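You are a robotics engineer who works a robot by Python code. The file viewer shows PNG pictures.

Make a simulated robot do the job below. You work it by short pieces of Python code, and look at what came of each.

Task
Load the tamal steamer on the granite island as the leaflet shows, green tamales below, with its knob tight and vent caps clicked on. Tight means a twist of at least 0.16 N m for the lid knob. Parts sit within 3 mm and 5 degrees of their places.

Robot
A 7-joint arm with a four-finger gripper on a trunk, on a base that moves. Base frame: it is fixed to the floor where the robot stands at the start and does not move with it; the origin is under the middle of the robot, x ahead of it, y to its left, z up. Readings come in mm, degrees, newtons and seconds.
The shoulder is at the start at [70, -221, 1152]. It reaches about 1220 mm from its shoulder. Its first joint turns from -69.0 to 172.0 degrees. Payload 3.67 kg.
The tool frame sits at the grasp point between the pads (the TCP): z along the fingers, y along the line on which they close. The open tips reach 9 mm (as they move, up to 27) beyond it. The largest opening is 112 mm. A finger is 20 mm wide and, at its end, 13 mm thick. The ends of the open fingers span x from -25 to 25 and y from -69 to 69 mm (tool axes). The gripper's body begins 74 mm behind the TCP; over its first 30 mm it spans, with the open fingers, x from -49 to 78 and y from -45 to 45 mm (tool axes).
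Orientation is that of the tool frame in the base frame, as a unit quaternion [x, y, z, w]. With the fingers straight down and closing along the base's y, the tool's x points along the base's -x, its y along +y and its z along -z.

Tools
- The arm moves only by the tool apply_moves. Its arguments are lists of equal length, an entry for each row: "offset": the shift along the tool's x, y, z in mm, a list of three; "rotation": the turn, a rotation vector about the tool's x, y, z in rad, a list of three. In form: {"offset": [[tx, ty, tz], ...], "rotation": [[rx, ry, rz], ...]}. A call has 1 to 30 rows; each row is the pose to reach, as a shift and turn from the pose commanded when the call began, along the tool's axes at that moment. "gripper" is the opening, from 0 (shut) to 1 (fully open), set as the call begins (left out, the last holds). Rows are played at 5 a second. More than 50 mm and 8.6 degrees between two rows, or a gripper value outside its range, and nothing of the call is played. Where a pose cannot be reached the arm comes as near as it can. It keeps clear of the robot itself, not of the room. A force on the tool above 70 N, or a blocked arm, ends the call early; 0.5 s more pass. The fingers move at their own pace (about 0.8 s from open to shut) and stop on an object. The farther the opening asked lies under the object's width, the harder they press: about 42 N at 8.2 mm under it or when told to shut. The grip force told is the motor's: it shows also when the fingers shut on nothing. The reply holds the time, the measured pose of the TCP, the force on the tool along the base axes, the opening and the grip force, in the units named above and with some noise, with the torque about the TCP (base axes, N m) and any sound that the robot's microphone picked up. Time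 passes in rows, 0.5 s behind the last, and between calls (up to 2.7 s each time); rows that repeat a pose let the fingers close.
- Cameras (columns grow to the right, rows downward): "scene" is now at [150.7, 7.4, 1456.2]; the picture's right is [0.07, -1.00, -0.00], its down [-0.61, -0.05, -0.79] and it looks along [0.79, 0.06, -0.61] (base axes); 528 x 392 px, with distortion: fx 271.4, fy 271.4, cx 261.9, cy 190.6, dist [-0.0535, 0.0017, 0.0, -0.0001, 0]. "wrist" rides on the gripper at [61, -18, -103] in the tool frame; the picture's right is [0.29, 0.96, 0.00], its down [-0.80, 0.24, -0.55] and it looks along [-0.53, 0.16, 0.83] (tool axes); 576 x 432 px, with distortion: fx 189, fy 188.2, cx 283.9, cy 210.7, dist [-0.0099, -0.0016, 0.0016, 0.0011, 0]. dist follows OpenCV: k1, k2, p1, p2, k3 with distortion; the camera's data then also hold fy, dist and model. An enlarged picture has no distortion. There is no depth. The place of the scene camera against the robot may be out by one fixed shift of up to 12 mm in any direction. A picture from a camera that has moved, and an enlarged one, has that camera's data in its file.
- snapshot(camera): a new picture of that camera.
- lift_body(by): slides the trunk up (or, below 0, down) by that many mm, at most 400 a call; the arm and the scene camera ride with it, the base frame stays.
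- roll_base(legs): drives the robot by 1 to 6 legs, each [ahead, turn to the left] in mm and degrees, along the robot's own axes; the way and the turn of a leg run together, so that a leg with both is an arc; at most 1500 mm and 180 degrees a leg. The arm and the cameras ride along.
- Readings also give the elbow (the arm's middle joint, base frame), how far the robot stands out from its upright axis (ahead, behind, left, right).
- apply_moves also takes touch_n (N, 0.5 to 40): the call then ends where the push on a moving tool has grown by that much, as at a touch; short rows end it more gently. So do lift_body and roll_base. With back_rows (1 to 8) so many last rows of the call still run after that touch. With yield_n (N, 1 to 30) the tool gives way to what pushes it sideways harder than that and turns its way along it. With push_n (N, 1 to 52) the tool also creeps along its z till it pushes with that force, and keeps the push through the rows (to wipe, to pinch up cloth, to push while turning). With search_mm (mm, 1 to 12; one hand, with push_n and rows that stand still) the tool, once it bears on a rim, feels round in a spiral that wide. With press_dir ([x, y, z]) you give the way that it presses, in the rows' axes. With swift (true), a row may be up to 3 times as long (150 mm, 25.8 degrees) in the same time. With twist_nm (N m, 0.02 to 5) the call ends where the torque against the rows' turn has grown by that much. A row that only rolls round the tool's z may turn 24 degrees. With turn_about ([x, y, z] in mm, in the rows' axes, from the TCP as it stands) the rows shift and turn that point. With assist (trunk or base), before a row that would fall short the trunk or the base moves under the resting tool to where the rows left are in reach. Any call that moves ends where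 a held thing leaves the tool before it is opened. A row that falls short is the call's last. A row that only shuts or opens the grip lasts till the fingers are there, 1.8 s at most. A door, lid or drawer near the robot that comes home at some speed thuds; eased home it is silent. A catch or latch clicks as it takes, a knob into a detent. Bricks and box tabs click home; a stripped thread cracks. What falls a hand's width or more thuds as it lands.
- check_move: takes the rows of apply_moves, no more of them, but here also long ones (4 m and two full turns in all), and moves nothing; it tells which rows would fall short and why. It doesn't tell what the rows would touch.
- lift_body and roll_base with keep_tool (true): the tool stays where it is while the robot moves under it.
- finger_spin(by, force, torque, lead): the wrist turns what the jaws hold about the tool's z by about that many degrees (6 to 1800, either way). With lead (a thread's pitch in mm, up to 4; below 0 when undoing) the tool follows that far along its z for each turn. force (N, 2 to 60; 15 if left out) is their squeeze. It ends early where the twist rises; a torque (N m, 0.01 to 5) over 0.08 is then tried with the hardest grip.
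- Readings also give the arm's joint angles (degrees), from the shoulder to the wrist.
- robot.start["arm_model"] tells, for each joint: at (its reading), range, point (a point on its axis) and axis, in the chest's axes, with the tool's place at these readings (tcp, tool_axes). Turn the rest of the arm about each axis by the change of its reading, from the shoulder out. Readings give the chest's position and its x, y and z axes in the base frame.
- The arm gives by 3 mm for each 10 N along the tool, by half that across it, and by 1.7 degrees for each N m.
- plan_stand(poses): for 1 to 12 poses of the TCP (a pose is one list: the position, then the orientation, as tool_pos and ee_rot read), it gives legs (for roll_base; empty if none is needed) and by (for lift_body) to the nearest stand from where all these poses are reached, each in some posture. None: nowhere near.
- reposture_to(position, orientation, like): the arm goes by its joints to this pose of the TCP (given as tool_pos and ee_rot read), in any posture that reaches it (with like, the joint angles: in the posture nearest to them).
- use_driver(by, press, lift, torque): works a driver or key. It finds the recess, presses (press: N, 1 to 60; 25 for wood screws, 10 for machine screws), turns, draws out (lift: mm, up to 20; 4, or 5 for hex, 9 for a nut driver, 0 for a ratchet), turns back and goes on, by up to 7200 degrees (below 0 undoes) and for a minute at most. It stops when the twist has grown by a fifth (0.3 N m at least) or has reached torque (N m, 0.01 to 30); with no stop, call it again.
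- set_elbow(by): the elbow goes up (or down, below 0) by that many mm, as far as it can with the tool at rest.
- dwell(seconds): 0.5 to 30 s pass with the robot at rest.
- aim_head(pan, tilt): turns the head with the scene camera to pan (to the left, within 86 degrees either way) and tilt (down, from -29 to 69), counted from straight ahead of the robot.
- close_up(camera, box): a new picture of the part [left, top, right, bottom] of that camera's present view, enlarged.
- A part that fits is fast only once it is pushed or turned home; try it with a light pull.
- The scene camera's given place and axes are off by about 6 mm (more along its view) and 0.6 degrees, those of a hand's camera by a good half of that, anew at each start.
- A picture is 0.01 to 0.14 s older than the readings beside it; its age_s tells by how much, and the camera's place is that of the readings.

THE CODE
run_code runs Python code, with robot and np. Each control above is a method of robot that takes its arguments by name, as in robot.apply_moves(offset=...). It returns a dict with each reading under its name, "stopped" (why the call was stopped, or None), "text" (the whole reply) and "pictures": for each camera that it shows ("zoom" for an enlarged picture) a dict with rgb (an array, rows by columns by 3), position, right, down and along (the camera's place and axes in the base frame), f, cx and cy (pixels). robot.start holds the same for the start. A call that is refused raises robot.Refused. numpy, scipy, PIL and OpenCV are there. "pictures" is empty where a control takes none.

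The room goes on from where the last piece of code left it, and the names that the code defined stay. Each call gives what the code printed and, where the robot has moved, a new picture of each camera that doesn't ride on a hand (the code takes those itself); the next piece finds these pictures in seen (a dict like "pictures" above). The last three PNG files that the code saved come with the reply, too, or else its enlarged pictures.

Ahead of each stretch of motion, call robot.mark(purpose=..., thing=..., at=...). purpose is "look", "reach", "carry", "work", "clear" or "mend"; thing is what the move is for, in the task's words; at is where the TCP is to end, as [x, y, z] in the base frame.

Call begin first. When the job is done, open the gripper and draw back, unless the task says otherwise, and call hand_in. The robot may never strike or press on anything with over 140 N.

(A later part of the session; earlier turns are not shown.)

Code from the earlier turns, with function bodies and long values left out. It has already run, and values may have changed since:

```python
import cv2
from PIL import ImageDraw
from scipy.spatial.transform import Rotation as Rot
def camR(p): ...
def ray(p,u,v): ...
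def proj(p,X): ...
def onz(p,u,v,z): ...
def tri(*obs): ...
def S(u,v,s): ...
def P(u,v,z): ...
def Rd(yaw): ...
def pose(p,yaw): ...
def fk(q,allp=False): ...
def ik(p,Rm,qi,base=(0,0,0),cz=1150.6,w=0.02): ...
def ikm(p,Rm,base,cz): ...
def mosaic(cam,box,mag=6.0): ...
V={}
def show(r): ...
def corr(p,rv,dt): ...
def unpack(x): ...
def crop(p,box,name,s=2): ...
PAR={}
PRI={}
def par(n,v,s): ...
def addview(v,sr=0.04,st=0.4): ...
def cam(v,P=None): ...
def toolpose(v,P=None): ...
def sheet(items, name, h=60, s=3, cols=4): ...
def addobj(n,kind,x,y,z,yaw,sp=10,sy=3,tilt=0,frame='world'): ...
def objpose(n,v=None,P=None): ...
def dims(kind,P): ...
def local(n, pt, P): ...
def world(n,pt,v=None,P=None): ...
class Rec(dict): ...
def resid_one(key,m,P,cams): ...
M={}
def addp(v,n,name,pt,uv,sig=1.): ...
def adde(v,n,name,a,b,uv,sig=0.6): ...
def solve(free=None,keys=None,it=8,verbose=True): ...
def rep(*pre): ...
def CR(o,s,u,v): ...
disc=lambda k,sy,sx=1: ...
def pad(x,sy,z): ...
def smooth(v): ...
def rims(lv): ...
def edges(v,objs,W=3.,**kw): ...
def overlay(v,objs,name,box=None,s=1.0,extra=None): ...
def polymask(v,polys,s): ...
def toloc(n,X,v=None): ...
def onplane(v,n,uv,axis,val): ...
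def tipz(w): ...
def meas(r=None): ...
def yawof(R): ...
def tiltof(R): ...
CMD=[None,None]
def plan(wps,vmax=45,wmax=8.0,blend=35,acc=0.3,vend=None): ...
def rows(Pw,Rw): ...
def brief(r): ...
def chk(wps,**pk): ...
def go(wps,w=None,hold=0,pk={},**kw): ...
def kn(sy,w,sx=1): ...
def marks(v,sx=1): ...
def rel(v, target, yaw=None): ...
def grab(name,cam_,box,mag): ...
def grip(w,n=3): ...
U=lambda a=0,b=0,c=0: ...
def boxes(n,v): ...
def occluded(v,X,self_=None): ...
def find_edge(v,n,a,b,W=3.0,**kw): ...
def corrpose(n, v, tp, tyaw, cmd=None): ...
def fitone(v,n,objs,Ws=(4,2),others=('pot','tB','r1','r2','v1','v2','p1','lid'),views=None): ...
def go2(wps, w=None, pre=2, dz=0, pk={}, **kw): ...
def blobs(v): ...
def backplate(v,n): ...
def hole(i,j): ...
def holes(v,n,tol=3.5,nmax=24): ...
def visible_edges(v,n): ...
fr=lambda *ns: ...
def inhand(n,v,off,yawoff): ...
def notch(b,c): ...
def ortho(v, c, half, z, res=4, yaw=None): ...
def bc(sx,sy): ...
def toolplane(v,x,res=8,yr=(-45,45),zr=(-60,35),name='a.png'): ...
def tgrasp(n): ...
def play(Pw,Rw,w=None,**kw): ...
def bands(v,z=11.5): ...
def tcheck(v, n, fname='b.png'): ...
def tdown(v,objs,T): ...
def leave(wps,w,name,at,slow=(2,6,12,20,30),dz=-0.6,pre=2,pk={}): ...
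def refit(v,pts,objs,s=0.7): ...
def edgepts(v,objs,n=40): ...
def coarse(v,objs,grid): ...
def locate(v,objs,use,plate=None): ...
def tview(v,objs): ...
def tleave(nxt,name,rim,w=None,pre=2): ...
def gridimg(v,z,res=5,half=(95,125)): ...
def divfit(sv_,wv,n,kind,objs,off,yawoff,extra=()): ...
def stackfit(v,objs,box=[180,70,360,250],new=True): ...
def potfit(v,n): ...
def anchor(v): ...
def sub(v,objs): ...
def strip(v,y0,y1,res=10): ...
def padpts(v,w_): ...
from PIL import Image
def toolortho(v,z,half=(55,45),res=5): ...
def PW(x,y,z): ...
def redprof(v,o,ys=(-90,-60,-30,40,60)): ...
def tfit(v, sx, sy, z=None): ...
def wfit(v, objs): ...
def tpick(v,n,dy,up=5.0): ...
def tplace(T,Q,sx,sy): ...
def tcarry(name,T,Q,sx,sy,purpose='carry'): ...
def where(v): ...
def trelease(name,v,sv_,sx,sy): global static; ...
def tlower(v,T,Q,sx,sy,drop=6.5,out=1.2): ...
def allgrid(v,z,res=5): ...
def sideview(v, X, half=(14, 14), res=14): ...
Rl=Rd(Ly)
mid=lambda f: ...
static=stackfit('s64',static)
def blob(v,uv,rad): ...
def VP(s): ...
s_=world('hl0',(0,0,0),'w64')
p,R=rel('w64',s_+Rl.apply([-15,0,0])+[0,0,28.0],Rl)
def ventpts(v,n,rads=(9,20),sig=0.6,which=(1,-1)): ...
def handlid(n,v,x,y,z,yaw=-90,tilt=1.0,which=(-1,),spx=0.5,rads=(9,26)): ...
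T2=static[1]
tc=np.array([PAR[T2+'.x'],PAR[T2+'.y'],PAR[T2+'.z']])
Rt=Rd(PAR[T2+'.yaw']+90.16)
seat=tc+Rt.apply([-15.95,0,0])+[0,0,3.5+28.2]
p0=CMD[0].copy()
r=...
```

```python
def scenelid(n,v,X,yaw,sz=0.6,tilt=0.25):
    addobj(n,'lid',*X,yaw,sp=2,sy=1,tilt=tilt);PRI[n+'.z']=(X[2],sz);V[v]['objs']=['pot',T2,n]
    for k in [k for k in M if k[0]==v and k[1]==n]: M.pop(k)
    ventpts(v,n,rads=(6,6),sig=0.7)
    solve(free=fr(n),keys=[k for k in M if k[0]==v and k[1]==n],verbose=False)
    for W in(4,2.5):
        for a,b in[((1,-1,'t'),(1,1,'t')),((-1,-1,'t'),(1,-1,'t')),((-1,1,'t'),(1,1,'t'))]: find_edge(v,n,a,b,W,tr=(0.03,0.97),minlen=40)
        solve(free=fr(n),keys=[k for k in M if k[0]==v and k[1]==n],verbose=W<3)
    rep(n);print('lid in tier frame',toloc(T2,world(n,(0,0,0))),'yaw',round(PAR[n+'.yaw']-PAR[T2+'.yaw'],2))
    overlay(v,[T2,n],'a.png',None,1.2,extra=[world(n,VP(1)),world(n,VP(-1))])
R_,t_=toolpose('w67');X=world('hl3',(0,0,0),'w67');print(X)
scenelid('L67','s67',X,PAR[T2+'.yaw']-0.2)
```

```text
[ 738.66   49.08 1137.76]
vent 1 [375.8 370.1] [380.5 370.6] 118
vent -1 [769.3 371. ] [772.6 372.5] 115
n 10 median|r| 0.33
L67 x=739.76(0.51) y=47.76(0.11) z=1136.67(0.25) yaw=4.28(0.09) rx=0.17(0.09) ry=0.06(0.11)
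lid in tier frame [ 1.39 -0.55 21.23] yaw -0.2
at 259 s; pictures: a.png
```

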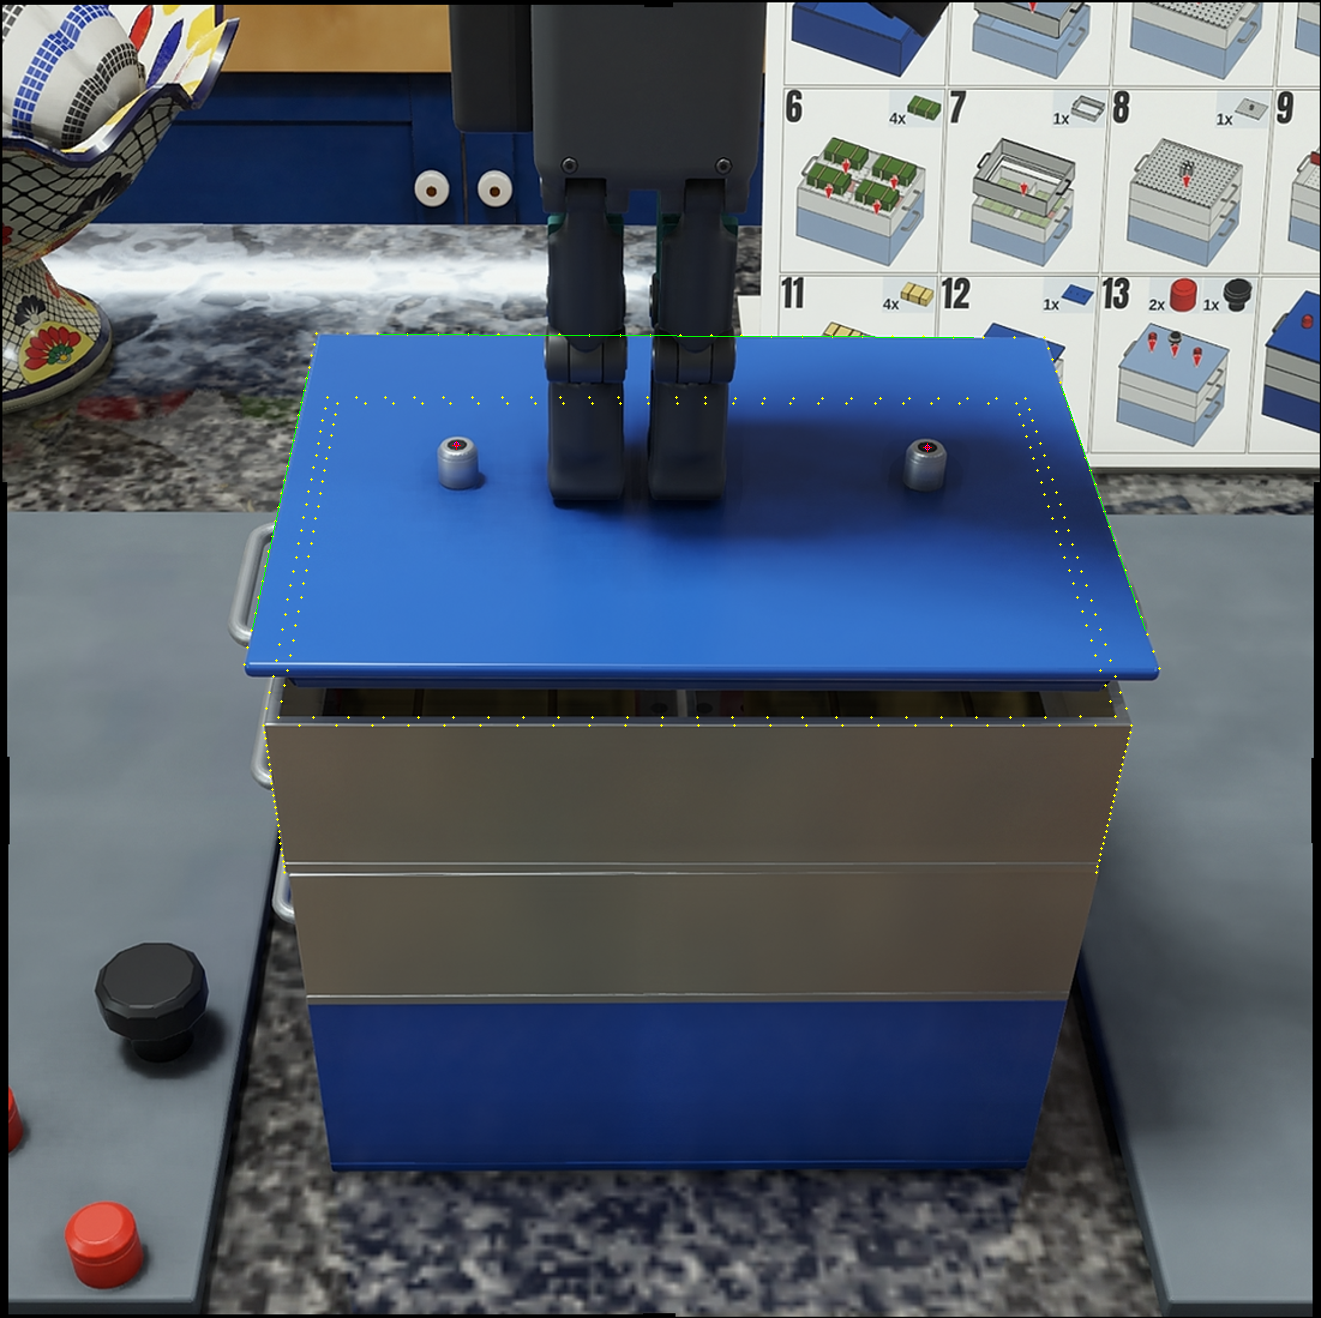

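```python
p=CMD[0]+np.array(U(-0.8,0.5,0));R=Rot.from_euler('z',0.2,degrees=True)*CMD[1];zs=CMD[0][2]-18
r=go([(p+[0,0,-5],R,1),(np.r_[p[:2],zs-4],R)],pk=dict(vmax=3.5,wmax=1,acc=0.8),touch_n=5)
print(r['text'].split('joint angles')[0]);print('over planned seat',CMD[0][2]-zs)
grab('w68','wrist',[60,0,520,330],3);handlid('hl4','w68',-15.95,0,-28.2,tilt=1.0)
grab('s68','scene',[180,70,360,250],6);anchor('s68');scenelid('L68','s68',world('hl4',(0,0,0),'w68'),PAR[T2+'.yaw'])
```

```text
rows 7
t=260.9 stop=stopped in row 7: the force on the tool changed by as much as was asked; the commanded pose now lies on the row's line, as far along as the tool got pos=[735.0, 65.6, 1150.3] F=[1.3, -0.5, -2.9] T=[-0.01, -0.02, 0.05] w=5.4 g=40.7 q=[133.0, 41.8, 61.9, 113.2, -60.3, -81.3, -16.6]
   > joints allow a turn about the tool's z of: [260.0, -160.0]
   > stopped in row 7: the force on the tool changed by as much as was asked; the commanded pose now lies on the row's line, as far along as the tool got
   tcp [ 735.06   66.28 1149.54] yaw 94.91 tilt [0.15 0.06] err [-1.15  1.74  5.4 ] yawerr 0.07
   commanded now [ 736.21   64.53 1149.96]
time_s: 260.9
tool_pos: [735.0, 65.6, 1150.3]
ee_rot: [0.737, -0.676, -0.001, -0.001]
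force: [1.3, -0.5, -2.9]
torque: [-0.01, -0.02, 0.05]
width: 5.4
grasp_force: 40.7

over planned seat 1.8176330808605599
vent -1 [898.6 124. ] [903.3 125.8] 1593
n 6 median|r| 0.01
hl4 x=-15.98(0.07) y=0.12(0.11) z=-28.27(0.14) yaw=-90.48(0.07) rx=-0.19(0.11) ry=-0.11(0.08)
s68 anchors 21 rms px 1.19
vent 1 [371.7 414.1] [367.2 410.2] 298
vent -1 [758.8 414.3] [763.6 412.7] 116
n 6 median|r| 0.53
  bad (('s68', 'L68', 'vent-1'), [-13.4, 0.0])
L68 x=737.30(0.90) y=52.78(0.29) z=1120.72(0.53) yaw=4.07(0.42) rx=0.00(0.23) ry=0.27(0.14)
lid in tier frame [-0.67  4.65  5.28] yaw -0.41
at 261 s; pictures: scene, b.png, a.png
```

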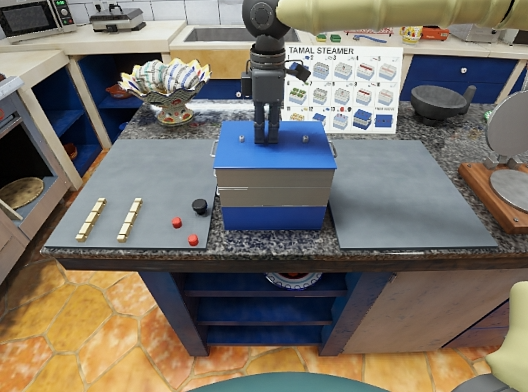

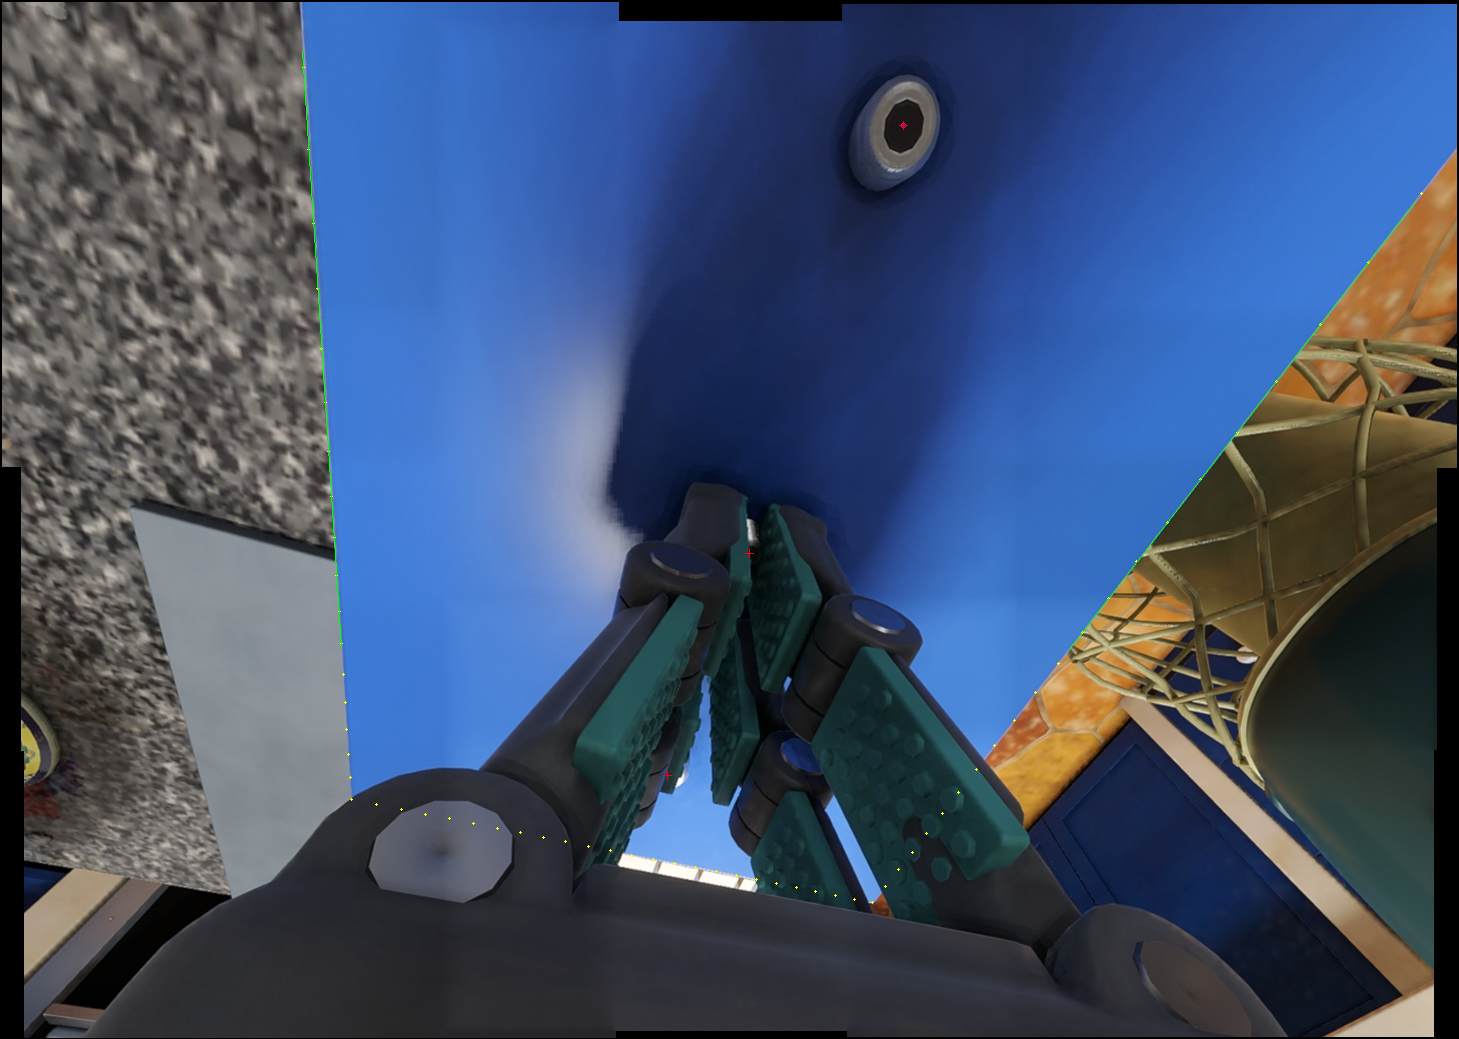

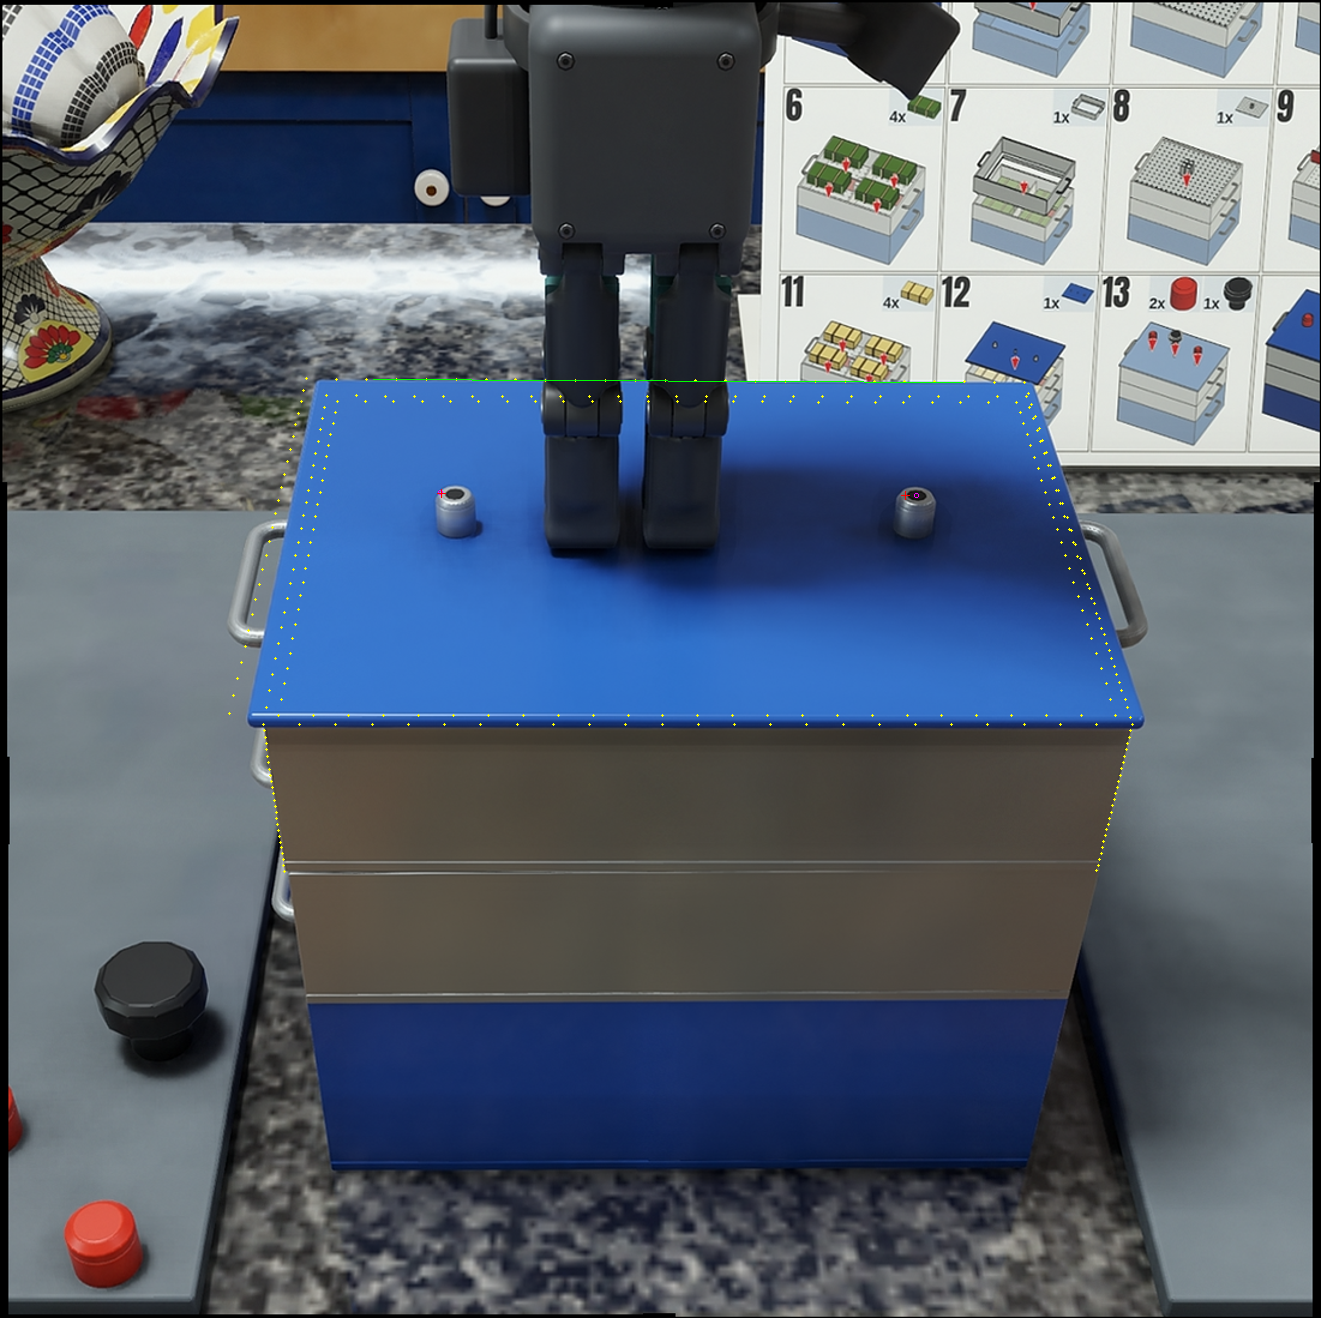

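```python
def blob(v,uv,rad):
    im=V[v]['rgb'].astype(float);g=im.max(2);gs=cv2.GaussianBlur(g,(0,0),rad/3);u,w=int(round(uv[0])),int(round(uv[1]));s_=int(rad*1.3)
    sub=gs[w-s_:w+s_+1,u-s_:u+s_+1];j,i=np.unravel_index(sub.argmin(),sub.shape);u,w=u-s_+i,w-s_+j
    from scipy.ndimage import label
    k=int(rad*1.5)
    for it in range(3):
        yy,xx=np.mgrid[int(w)-k:int(w)+k+1,int(u)-k:int(u)+k+1];s=g[yy,xx]
        th_=(s[k-1:k+2,k-1:k+2].mean()+np.percentile(s,70))/2;lb,_=label(s<th_);m=lb==lb[k,k]
        u,w=xx[m].mean(),yy[m].mean()
    return np.array([u,w]),m.sum()
scenelid('L68','s68',world('hl4',(0,0,0),'w68')+[0,-1.3,-0.5],PAR[T2+'.yaw'],sz=1.0)
c=cam('s68');a=proj(c,world('L68',(-1,1,'t'))[None])[0];b=proj(c,world('L68',(-1,-1,'t'))[None])[0]
ims=[cv2.resize(cv2.getRectSubPix(V['s68']['rgb'],(90,70),(float(q[0]),float(q[1]+10))),(630,490),interpolation=cv2.INTER_CUBIC) for q in(a,b)]
Image.fromarray(np.hstack(ims)).save('b.png')
```

```text
vent 1 [375.3 415.4] [378.7 411.6] 114
vent -1 [762.2 415.6] [763.5 412.7] 113
n 10 median|r| 0.36
L68 x=739.11(0.53) y=49.10(0.11) z=1119.56(0.27) yaw=4.49(0.09) rx=0.16(0.09) ry=0.09(0.12)
lid in tier frame [0.84 0.84 4.12] yaw 0.01
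at 261 s; pictures: a.png, b.png
```

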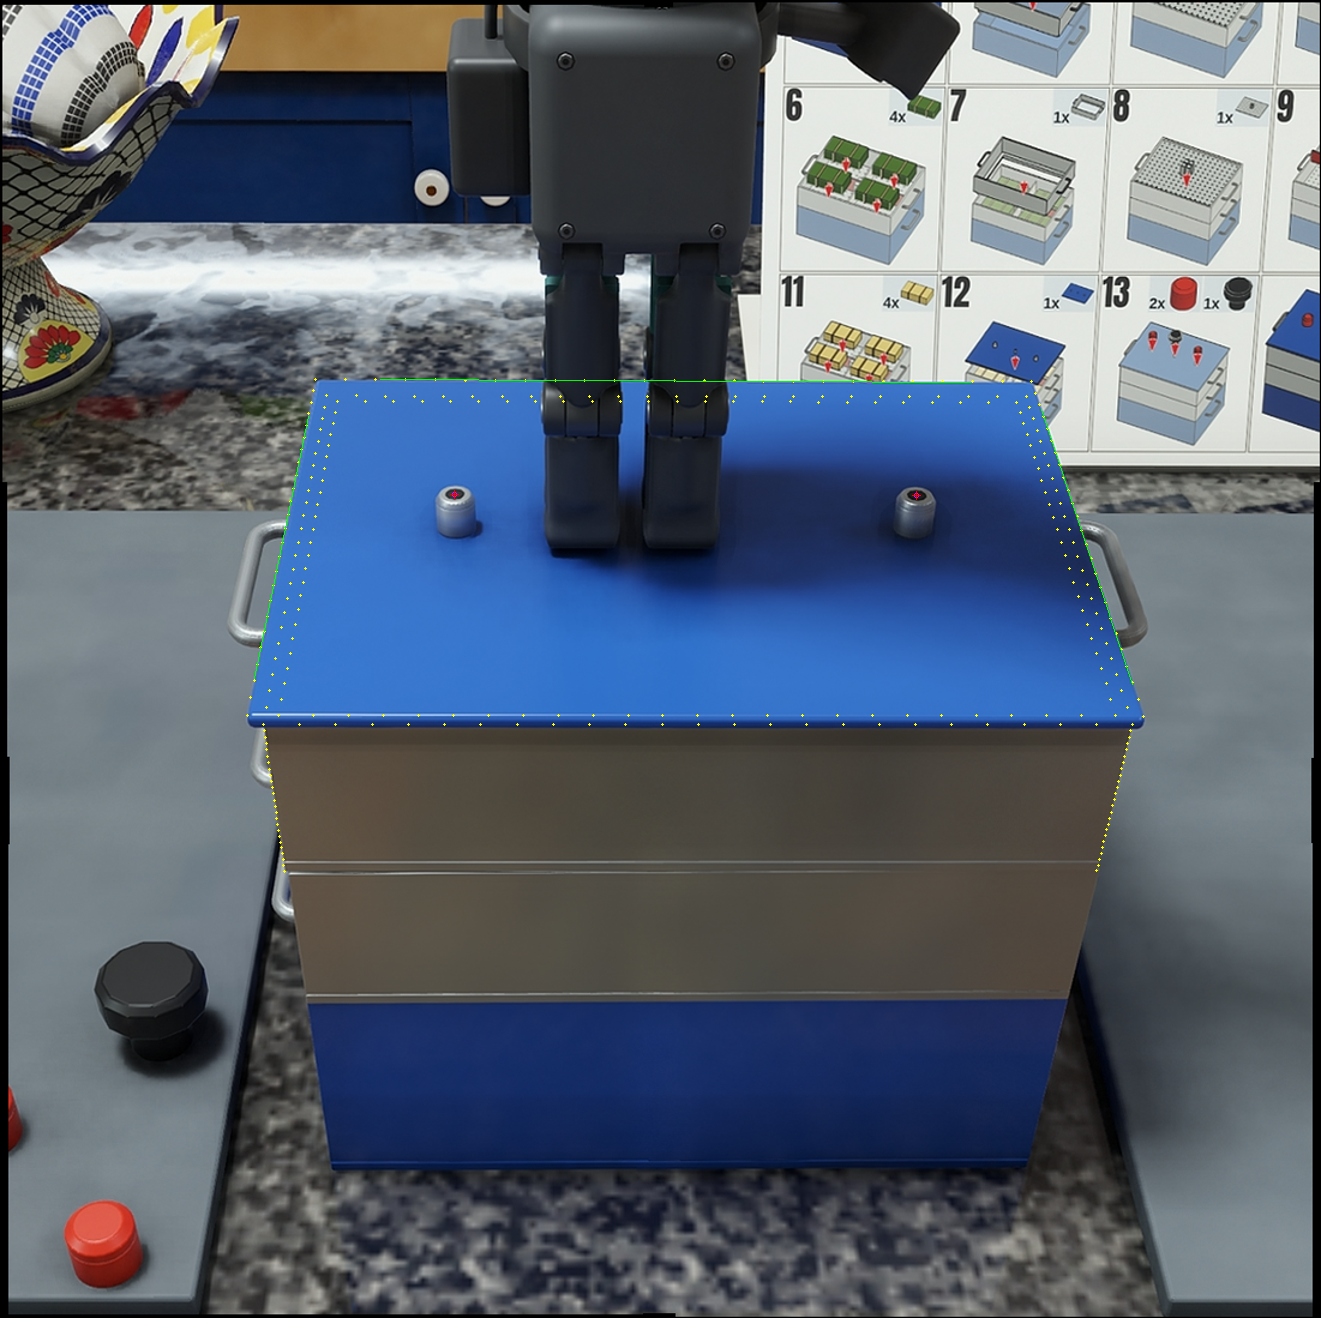

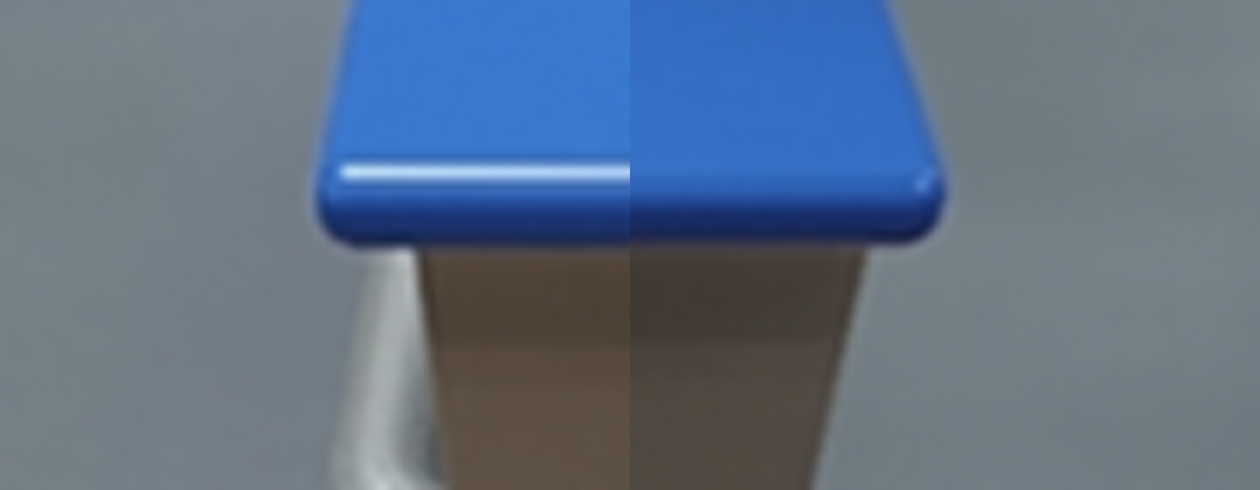

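```python
grab('s69','scene',[150,70,360,270],6);anchor('s69')
print([ (n,[round(PAR[n+'.'+k],1) for k in 'xyz']) for n in('capN','capF','knob')])
def win(v,X,size=110,out=440):
    uv=proj(cam(v),np.array(X)[None])[0];return cv2.resize(cv2.getRectSubPix(V[v]['rgb'],(size,size),(float(uv[0]),float(uv[1]))),(out,out),interpolation=cv2.INTER_CUBIC),uv
Xs={n:np.array([PAR[n+'.'+k] for k in 'xyz']) for n in('capN','capF','knob')}
for v in V:
    H_,W_=V[v]['rgb'].shape[:2];o=[]
    for n,X in Xs.items():
        try:
            c=cam(v);uv=proj(c,X[None])[0]
            if (X-c['position'])@c['along']>20 and 30<uv[0]<W_-30 and 30<uv[1]<H_-30: o.append((n,uv.round().tolist(),round(np.linalg.norm(X-c['position']))))
        except Exception as e: pass
    if o and v[0]=='w': print(v,o)
Image.fromarray(np.hstack([win('s69',X-[0,0,10],120,480)[0] for X in Xs.values()])).save('a.png')
```

```text
s69 anchors 21 rms px 0.76
[('capN', [np.float64(588.6), np.float64(222.3), np.float64(950.9)]), ('capF', [np.float64(635.4), np.float64(275.1), np.float64(951.5)]), ('knob', [np.float64(677.9), np.float64(224.3), np.float64(971.8)])]
w0 [('capN', [1260.0, 373.0], 397), ('capF', [1321.0, 475.0], 427), ('knob', [1212.0, 534.0], 419)]
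w1 [('capN', [932.0, 183.0], 390), ('capF', [994.0, 332.0], 401), ('knob', [849.0, 360.0], 407)]
w3 [('capN', [1190.0, 888.0], 415), ('capF', [1083.0, 920.0], 419), ('knob', [1070.0, 885.0], 353)]
w6 [('capN', [1047.0, 830.0], 387), ('capF', [949.0, 863.0], 402), ('knob', [917.0, 820.0], 342)]
w7 [('capN', [723.0, 890.0], 347), ('knob', [570.0, 889.0], 302)]
w9 [('capN', [975.0, 1004.0], 362), ('capF', [835.0, 1055.0], 373), ('knob', [794.0, 983.0], 315)]
w11 [('knob', [1485.0, 505.0], 312)]
w14 [('capN', [821.0, 754.0], 370), ('capF', [709.0, 792.0], 374), ('knob', [689.0, 735.0], 314)]
w15 [('capN', [860.0, 834.0], 332), ('capF', [727.0, 870.0], 336), ('knob', [707.0, 818.0], 272)]
w17 [('capN', [606.0, 846.0], 415), ('capF', [518.0, 878.0], 441), ('knob', [476.0, 846.0], 382)]
w18 [('capN', [610.0, 917.0], 382), ('capF', [512.0, 949.0], 411), ('knob', [462.0, 924.0], 350)]
w20 [('capN', [730.0, 874.0], 446), ('capF', [639.0, 901.0], 462), ('knob', [614.0, 871.0], 398)]
w21 [('capN', [749.0, 953.0], 416), ('capF', [647.0, 979.0], 433), ('knob', [619.0, 956.0], 367)]
w24 [('capN', [731.0, 876.0], 443), ('capF', [640.0, 903.0], 458), ('knob', [615.0, 872.0], 394)]
w25 [('capN', [745.0, 950.0], 415), ('capF', [643.0, 975.0], 432), ('knob', [614.0, 952.0], 366)]
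w27 [('capN', [671.0, 704.0], 337), ('capF', [565.0, 749.0], 352), ('knob', [522.0, 688.0], 297)]
w28 [('capN', [686.0, 774.0], 296), ('capF', [563.0, 822.0], 313), ('knob', [512.0, 765.0], 254)]
w31 [('capN', [1148.0, 818.0], 447), ('capF', [1056.0, 851.0], 451), ('knob', [1042.0, 811.0], 387)]
w34 [('capN', [1034.0, 778.0], 422), ('capF', [946.0, 810.0], 437), ('knob', [918.0, 764.0], 379)]
w35 [('capN', [707.0, 809.0], 381), ('capF', [607.0, 843.0], 397), ('knob', [574.0, 800.0], 336)]
w37 [('capN', [946.0, 936.0], 404), ('capF', [823.0, 983.0], 415), ('knob', [786.0, 910.0], 359)]
w40 [('capN', [1542.0, 158.0], 395), ('capF', [1533.0, 404.0], 410), ('knob', [1365.0, 478.0], 357)]
w41 [('capF', [1648.0, 405.0], 381), ('knob', [1454.0, 491.0], 325)]
w46 [('capN', [815.0, 709.0], 412), ('capF', [714.0, 741.0], 416), ('knob', [696.0, 682.0], 360)]
w47 [('capN', [835.0, 763.0], 372), ('capF', [720.0, 797.0], 376), ('knob', [700.0, 738.0], 316)]
w48 [('capN', [835.0, 762.0], 373), ('capF', [721.0, 796.0], 377), ('knob', [701.0, 737.0], 318)]
w51 [('capN', [589.0, 769.0], 458), ('capF', [513.0, 803.0], 481), ('knob', [477.0, 768.0], 423)]
w52 [('capN', [589.0, 826.0], 421), ('capF', [504.0, 862.0], 446), ('knob', [463.0, 831.0], 387)]
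w53 [('capN', [589.0, 826.0], 421), ('capF', [504.0, 862.0], 446), ('knob', [463.0, 831.0], 386)]
w56 [('capN', [731.0, 829.0], 481), ('capF', [649.0, 851.0], 497), ('knob', [626.0, 814.0], 435)]
w57 [('capN', [747.0, 882.0], 447), ('capF', [655.0, 905.0], 464), ('knob', [629.0, 871.0], 401)]
w58 [('capN', [745.0, 884.0], 447), ('capF', [653.0, 906.0], 464), ('knob', [627.0, 872.0], 401)]
w61 [('capN', [635.0, 646.0], 384), ('capF', [544.0, 690.0], 396), ('knob', [506.0, 630.0], 344)]
w62 [('capN', [650.0, 693.0], 343), ('capF', [547.0, 740.0], 356), ('knob', [505.0, 681.0], 301)]
w63 [('capN', [649.0, 693.0], 342), ('capF', [546.0, 740.0], 356), ('knob', [504.0, 680.0], 301)]
w67 [('capN', [833.0, 730.0], 419), ('capF', [745.0, 764.0], 432), ('knob', [717.0, 715.0], 375)]
w68 [('capN', [833.0, 744.0], 404), ('capF', [741.0, 778.0], 417), ('knob', [711.0, 728.0], 360)]
at 261 s; pictures: a.png
```

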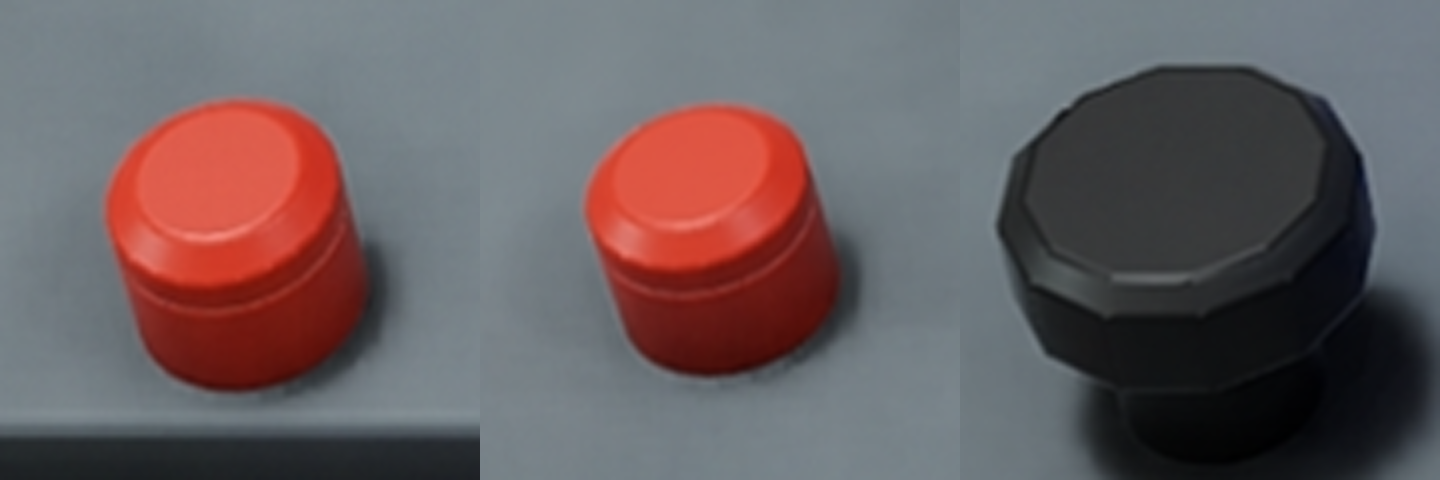

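```python
from scipy.optimize import least_squares
from scipy.spatial import ConvexHull
def redcontour(v,uv,rad):
    im=V[v]['rgb'].astype(np.float32);u,w=int(uv[0]),int(uv[1]);sub=im[max(w-rad,0):w+rad,max(u-rad,0):u+rad];u0,w0=max(u-rad,0),max(w-rad,0)
    big=cv2.resize(sub,None,fx=4,fy=4,interpolation=cv2.INTER_CUBIC);s=(big[...,0]-big[...,1])/(big.sum(2)+30)
    m=(s>0.19).astype(np.uint8);cs,_=cv2.findContours(m,cv2.RETR_EXTERNAL,cv2.CHAIN_APPROX_NONE);c=max(cs,key=len)[:,0].astype(float)
    return ((c+0.5)/4-0.5+[u0,w0])[::6]
AN=np.linspace(0,2*np.pi,72,endpoint=False)
def capmodel(x,y,zb,r,H,c):
    return np.concatenate([np.c_[x+rr*np.cos(AN),y+rr*np.sin(AN),0*AN+zb+h] for rr,h in((r,0),(r,H-c),(r-c,H))])
def hulldist(uv,pts):
    h=ConvexHull(uv);return (pts@h.equations[:,:2].T+h.equations[:,2]).max(1)
ims=[]
for n in('capN','capF'):
    X=Xs[n];C={v:redcontour(v,proj(cam(v),(X-[0,0,10])[None])[0],50) for v in('s69','w0','w1')}
    for vs in(['s69'],['s69','w0','w1']):
        f=lambda q:np.concatenate([hulldist(proj(cam(v),capmodel(q[0],q[1],931.7,q[2],q[3],q[4])),C[v])*(1 if v[0]=='s' else 0.5) for v in vs])
        s=least_squares(f,[X[0],X[1],11,20,3],loss='soft_l1');print(n,vs,s.x.round(2),np.std(s.fun).round(2))
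for v in('w0','w1'): ims.append(np.hstack([win(v,X-[0,0,10],100,400)[0] for X in Xs.values()]))
Image.fromarray(np.vstack(ims)).save('a.png')
```

```text
capN ['s69'] [588.46 222.62  10.77  17.82   0.92] 0.21
capN ['s69', 'w0', 'w1'] [588.8  222.79  10.86  21.46   5.1 ] 0.31
capF ['s69'] [636.49 276.3   10.69  16.96   0.15] 0.21
capF ['s69', 'w0', 'w1'] [636.81 276.48  10.76  17.55   1.13] 0.34
at 261 s; pictures: a.png
```

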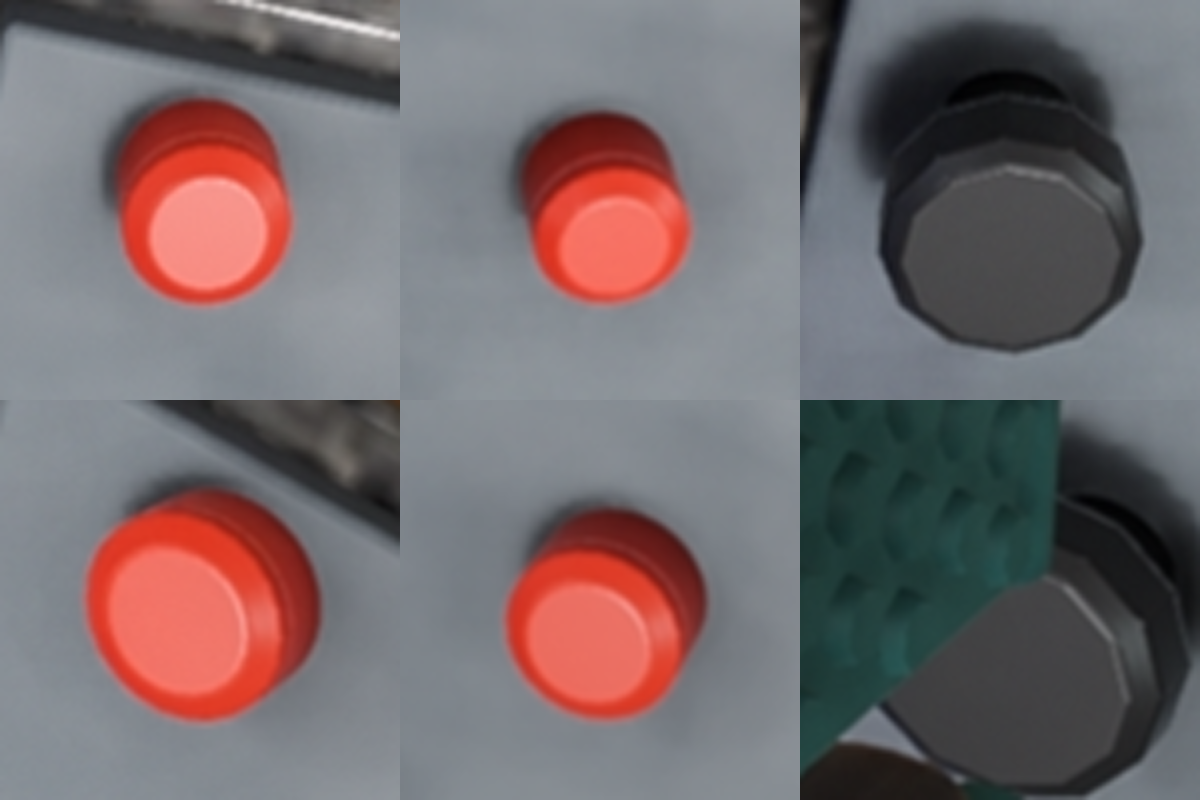

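```python
for v in V:
    if v[0]=='s' and 'tool' in V[v]:
        t,q=V[v]['tool'];print(v,t,round(yawof(Rot.from_quat(q))),V[v].get('width'),V[v]['rgb'].shape)
def toolside(v,axis,off=0,res=4,zr=(-230,35),hr=115):
    # picture on the tool's plane spanned by z and the given axis (0=x,1=y), shifted by off along the other axis
    R_,t_=toolpose(v);a=np.arange(zr[0]*res,zr[1]*res)/res;b=np.arange(-hr*res,hr*res)/res
    A,B=np.meshgrid(a,b,indexing='ij');L=np.zeros(A.shape+(3,));L[...,2]=A;L[...,axis]=B;L[...,1-axis]=off
    uv=proj(cam(v),L.reshape(-1,3)@R_.T+t_).reshape(len(a),len(b),2).astype(np.float32)
    im=Image.fromarray(np.clip(255*(cv2.remap(V[v]['rgb'],uv[...,0],uv[...,1],cv2.INTER_CUBIC)/255.)**0.6,0,255).astype('uint8'));d=ImageDraw.Draw(im)
    for x in range(-100,101,20): d.line([(x+hr)*res,0,(x+hr)*res,2000],fill=(255,255,0) if x==0 else (0,255,255));d.text(((x+hr)*res+2,2),str(x),fill=(255,0,0))
    for z in range(-220,30,20): d.line([0,(z-zr[0])*res,10,(z-zr[0])*res],fill=(255,0,0));d.text((12,(z-zr[0])*res-5),str(z),fill=(255,0,0))
    return im
toolside('s64',0).save('a.png');toolside('s44a',1).save('b.png')
```

```text
s0 [ 510.1  169.1 1216.5] 0 None (1250, 2778, 3)
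s1 [ 521.   324.7 1215.4] 17 111.9 (1415, 3220, 3)
s2 [ 888.6  225.5 1040.2] 4 40.1 (1459, 2149, 3)
s3 [ 826.5   55.  1080.4] 94 4.2 (1429, 1692, 3)
s4 [ 826.3   55.7 1051.7] 94 4.2 (975, 1218, 3)
s5 [ 943.4 -191.7 1008.9] 4 47.7 (999, 1724, 3)
s6 [ 738.1   48.9 1107.3] 95 26.1 (975, 1218, 3)
s7 [ 736.1   47.7 1043. ] 94 26.1 (790, 969, 3)
s8 [ 651.1  491.5 1014.6] 94 36.5 (901, 1993, 3)
s9 [ 732.8   92.3 1110.2] 94 3.0 (790, 969, 3)
s10 [ 732.8   91.3 1054.6] 94 3.0 (394, 529, 3)
s11 [ 779.1   53.4 1110.8] 4 2.7 (790, 969, 3)
s12 [ 782.    51.7 1052.7] 4 2.7 (455, 530, 3)
s13 [ 656.7 -174.  1009. ] 9 60.1 (875, 1535, 3)
s14 [ 774.2  113.9 1109.1] 94 42.5 (851, 970, 3)
s16 [ 664.4 -262.3 1006.2] 1 47.0 (790, 969, 3)
s19 [ 672.7 -353.2 1002.7] 6 46.4 (912, 971, 3)
s22 [ 679.5 -442.7 1005.3] -1 46.4 (912, 971, 3)
s22b [ 679.5 -442.7 1005.3] -1 46.4 (669, 665, 3)
s25 [ 785.3  -11.4 1050.2] 94 48.7 (912, 971, 3)
s26 [ 677.4 -443.6 1004.8] -1 48.7 (912, 971, 3)
s28 [ 691.1  106.2 1052.5] 94 47.9 (912, 971, 3)
s29 [ 875.9  418.8 1039.7] 4 47.9 (912, 971, 3)
s31 [ 822.9   55.3 1133.8] 94 4.0 (1100, 1105, 3)
s32 [ 825.5   53.6 1106.6] 95 4.0 (975, 1097, 3)
s34 [ 737.    48.5 1158. ] 95 25.7 (1038, 1101, 3)
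s35 [ 736.1   48.8 1099.4] 95 25.7 (975, 1097, 3)
s37 [ 732.1   88.4 1164.6] 95 2.9 (1038, 1101, 3)
s38 [ 736.    92.7 1110.6] 94 2.9 (395, 531, 3)
s40 [ 783.1   50.9 1164. ] 5 2.9 (1038, 1101, 3)
s41 [ 781.3   51.4 1126.8] 4 2.9 (395, 531, 3)
s42 [ 782.4   52.6 1110.1] 4 2.9 (395, 531, 3)
s43 [ 765.5 -165.3 1006.7] -2 58.0 (975, 1097, 3)
s44a [ 764.5 -163.8  972.5] -2 48.0 (465, 543, 3)
s48 [ 773.7  114.1 1115.5] 95 52.7 (1099, 1101, 3)
s49 [ 770.  -255.  1007.8] 10 52.7 (1099, 1101, 3)
s53 [ 701.7  -13.7 1115.4] 95 51.5 (1099, 1101, 3)
s54 [ 778.2 -345.3 1003.1] 1 51.5 (1099, 1101, 3)
s57 [ 783.6   -9.6 1117.4] 94 47.8 (1099, 1101, 3)
s58 [ 784.    -9.5 1116.6] 94 51.6 (1099, 1101, 3)
s61 [ 693.4  107.6 1168. ] 95 48.0 (1099, 1101, 3)
s63 [ 691.7  107.8 1114.9] 95 51.5 (1099, 1101, 3)
s64 [977.   79.5 997.9] 94 51.5 (1099, 1101, 3)
s67 [ 735.8   65.  1165.3] 94 5.4 (1099, 1101, 3)
s68 [ 735.    65.6 1150.3] 95 5.4 (1099, 1101, 3)
s69 [ 735.    65.6 1150.3] 95 5.4 (1223, 1286, 3)
at 261 s; pictures: a.png, b.png
```

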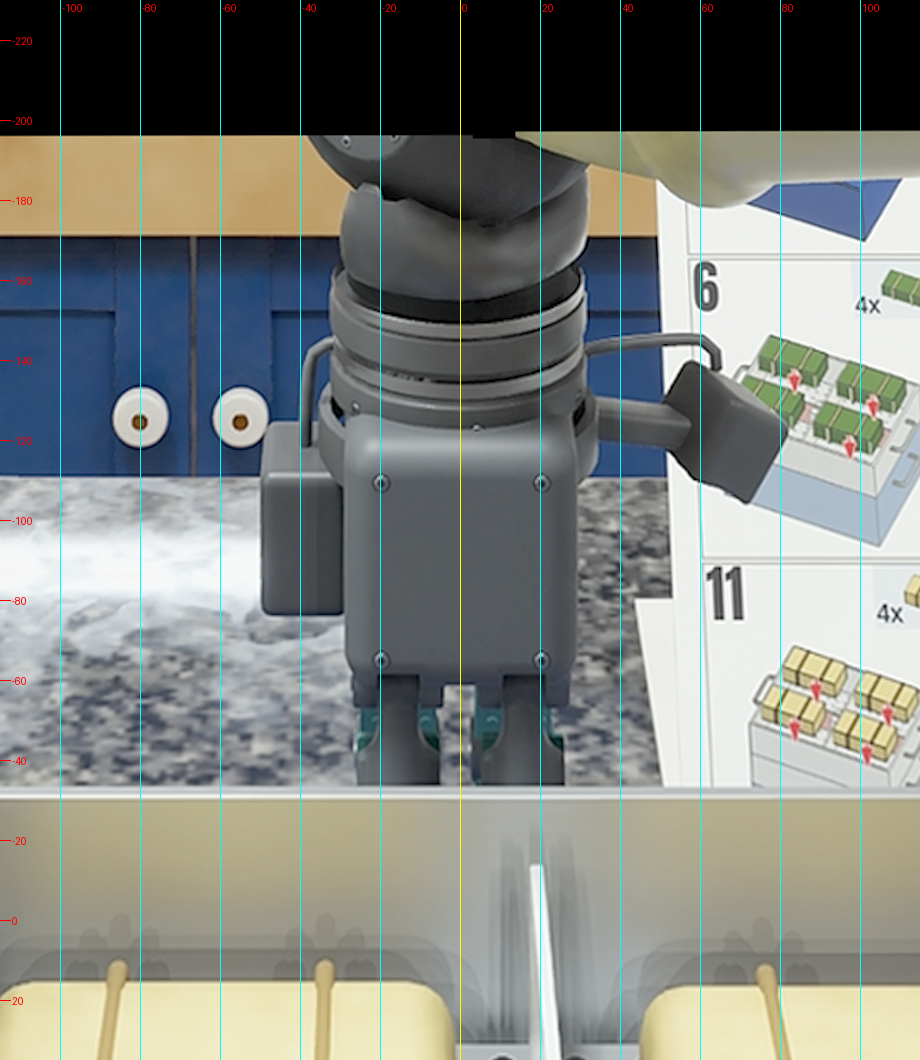

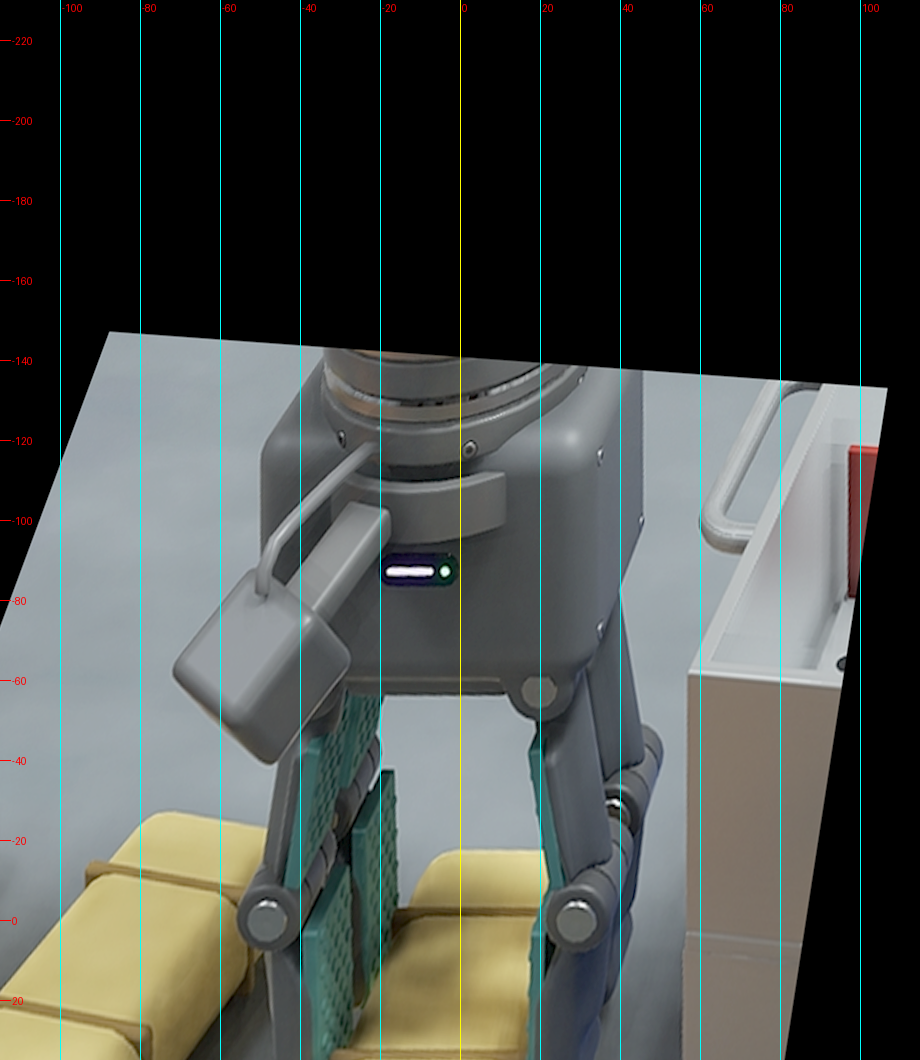

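```python
def tooltri(obs):
    L=[]
    A=np.zeros((3,3));b=np.zeros(3);rs=[]
    for v,u,w in obs:
        o,d=ray(cam(v),u,w);R_,t_=toolpose(v);o=R_.T@(o-t_);d=R_.T@d;M_=np.eye(3)-np.outer(d,d);A+=M_;b+=M_@o;rs.append((o,M_))
    X=np.linalg.solve(A,b);return X.round(1),[round(float(np.linalg.norm(M_@(X-o))),2) for o,M_ in rs]
def tw(v,L,size=300,out=600):
    R_,t_=toolpose(v);im,uv=win(v,R_@np.array(L,float)+t_,size,out);return np.clip(255*(im/255.)**0.6,0,255).astype('uint8'),uv
ims=[];UVs={}
for v in('s64','s63','s53','s48'):
    im,uv=tw(v,(-25,10,-100));ims.append(im);UVs[v]=uv
Image.fromarray(np.vstack([np.hstack(ims[:2]),np.hstack(ims[2:])])).save('a.png')
# right handle of the upper tier in two wrist views
ims=[]
for v in('w57','w52'):
    im,bk=ortho(v,world(T2,lambda P:(0,-132,0)),(50,25),PAR[T2+'.z']-10,8,PAR[T2+'.yaw']);ims.append(im)
im,bk=ortho('s64',world(T2,lambda P:(0,-132,0)),(50,25),PAR[T2+'.z']-10,8,PAR[T2+'.yaw']);ims.append(im)
Image.fromarray(np.hstack(ims)).save('b.png')
```

```text
at 261 s; pictures: a.png, b.png
```

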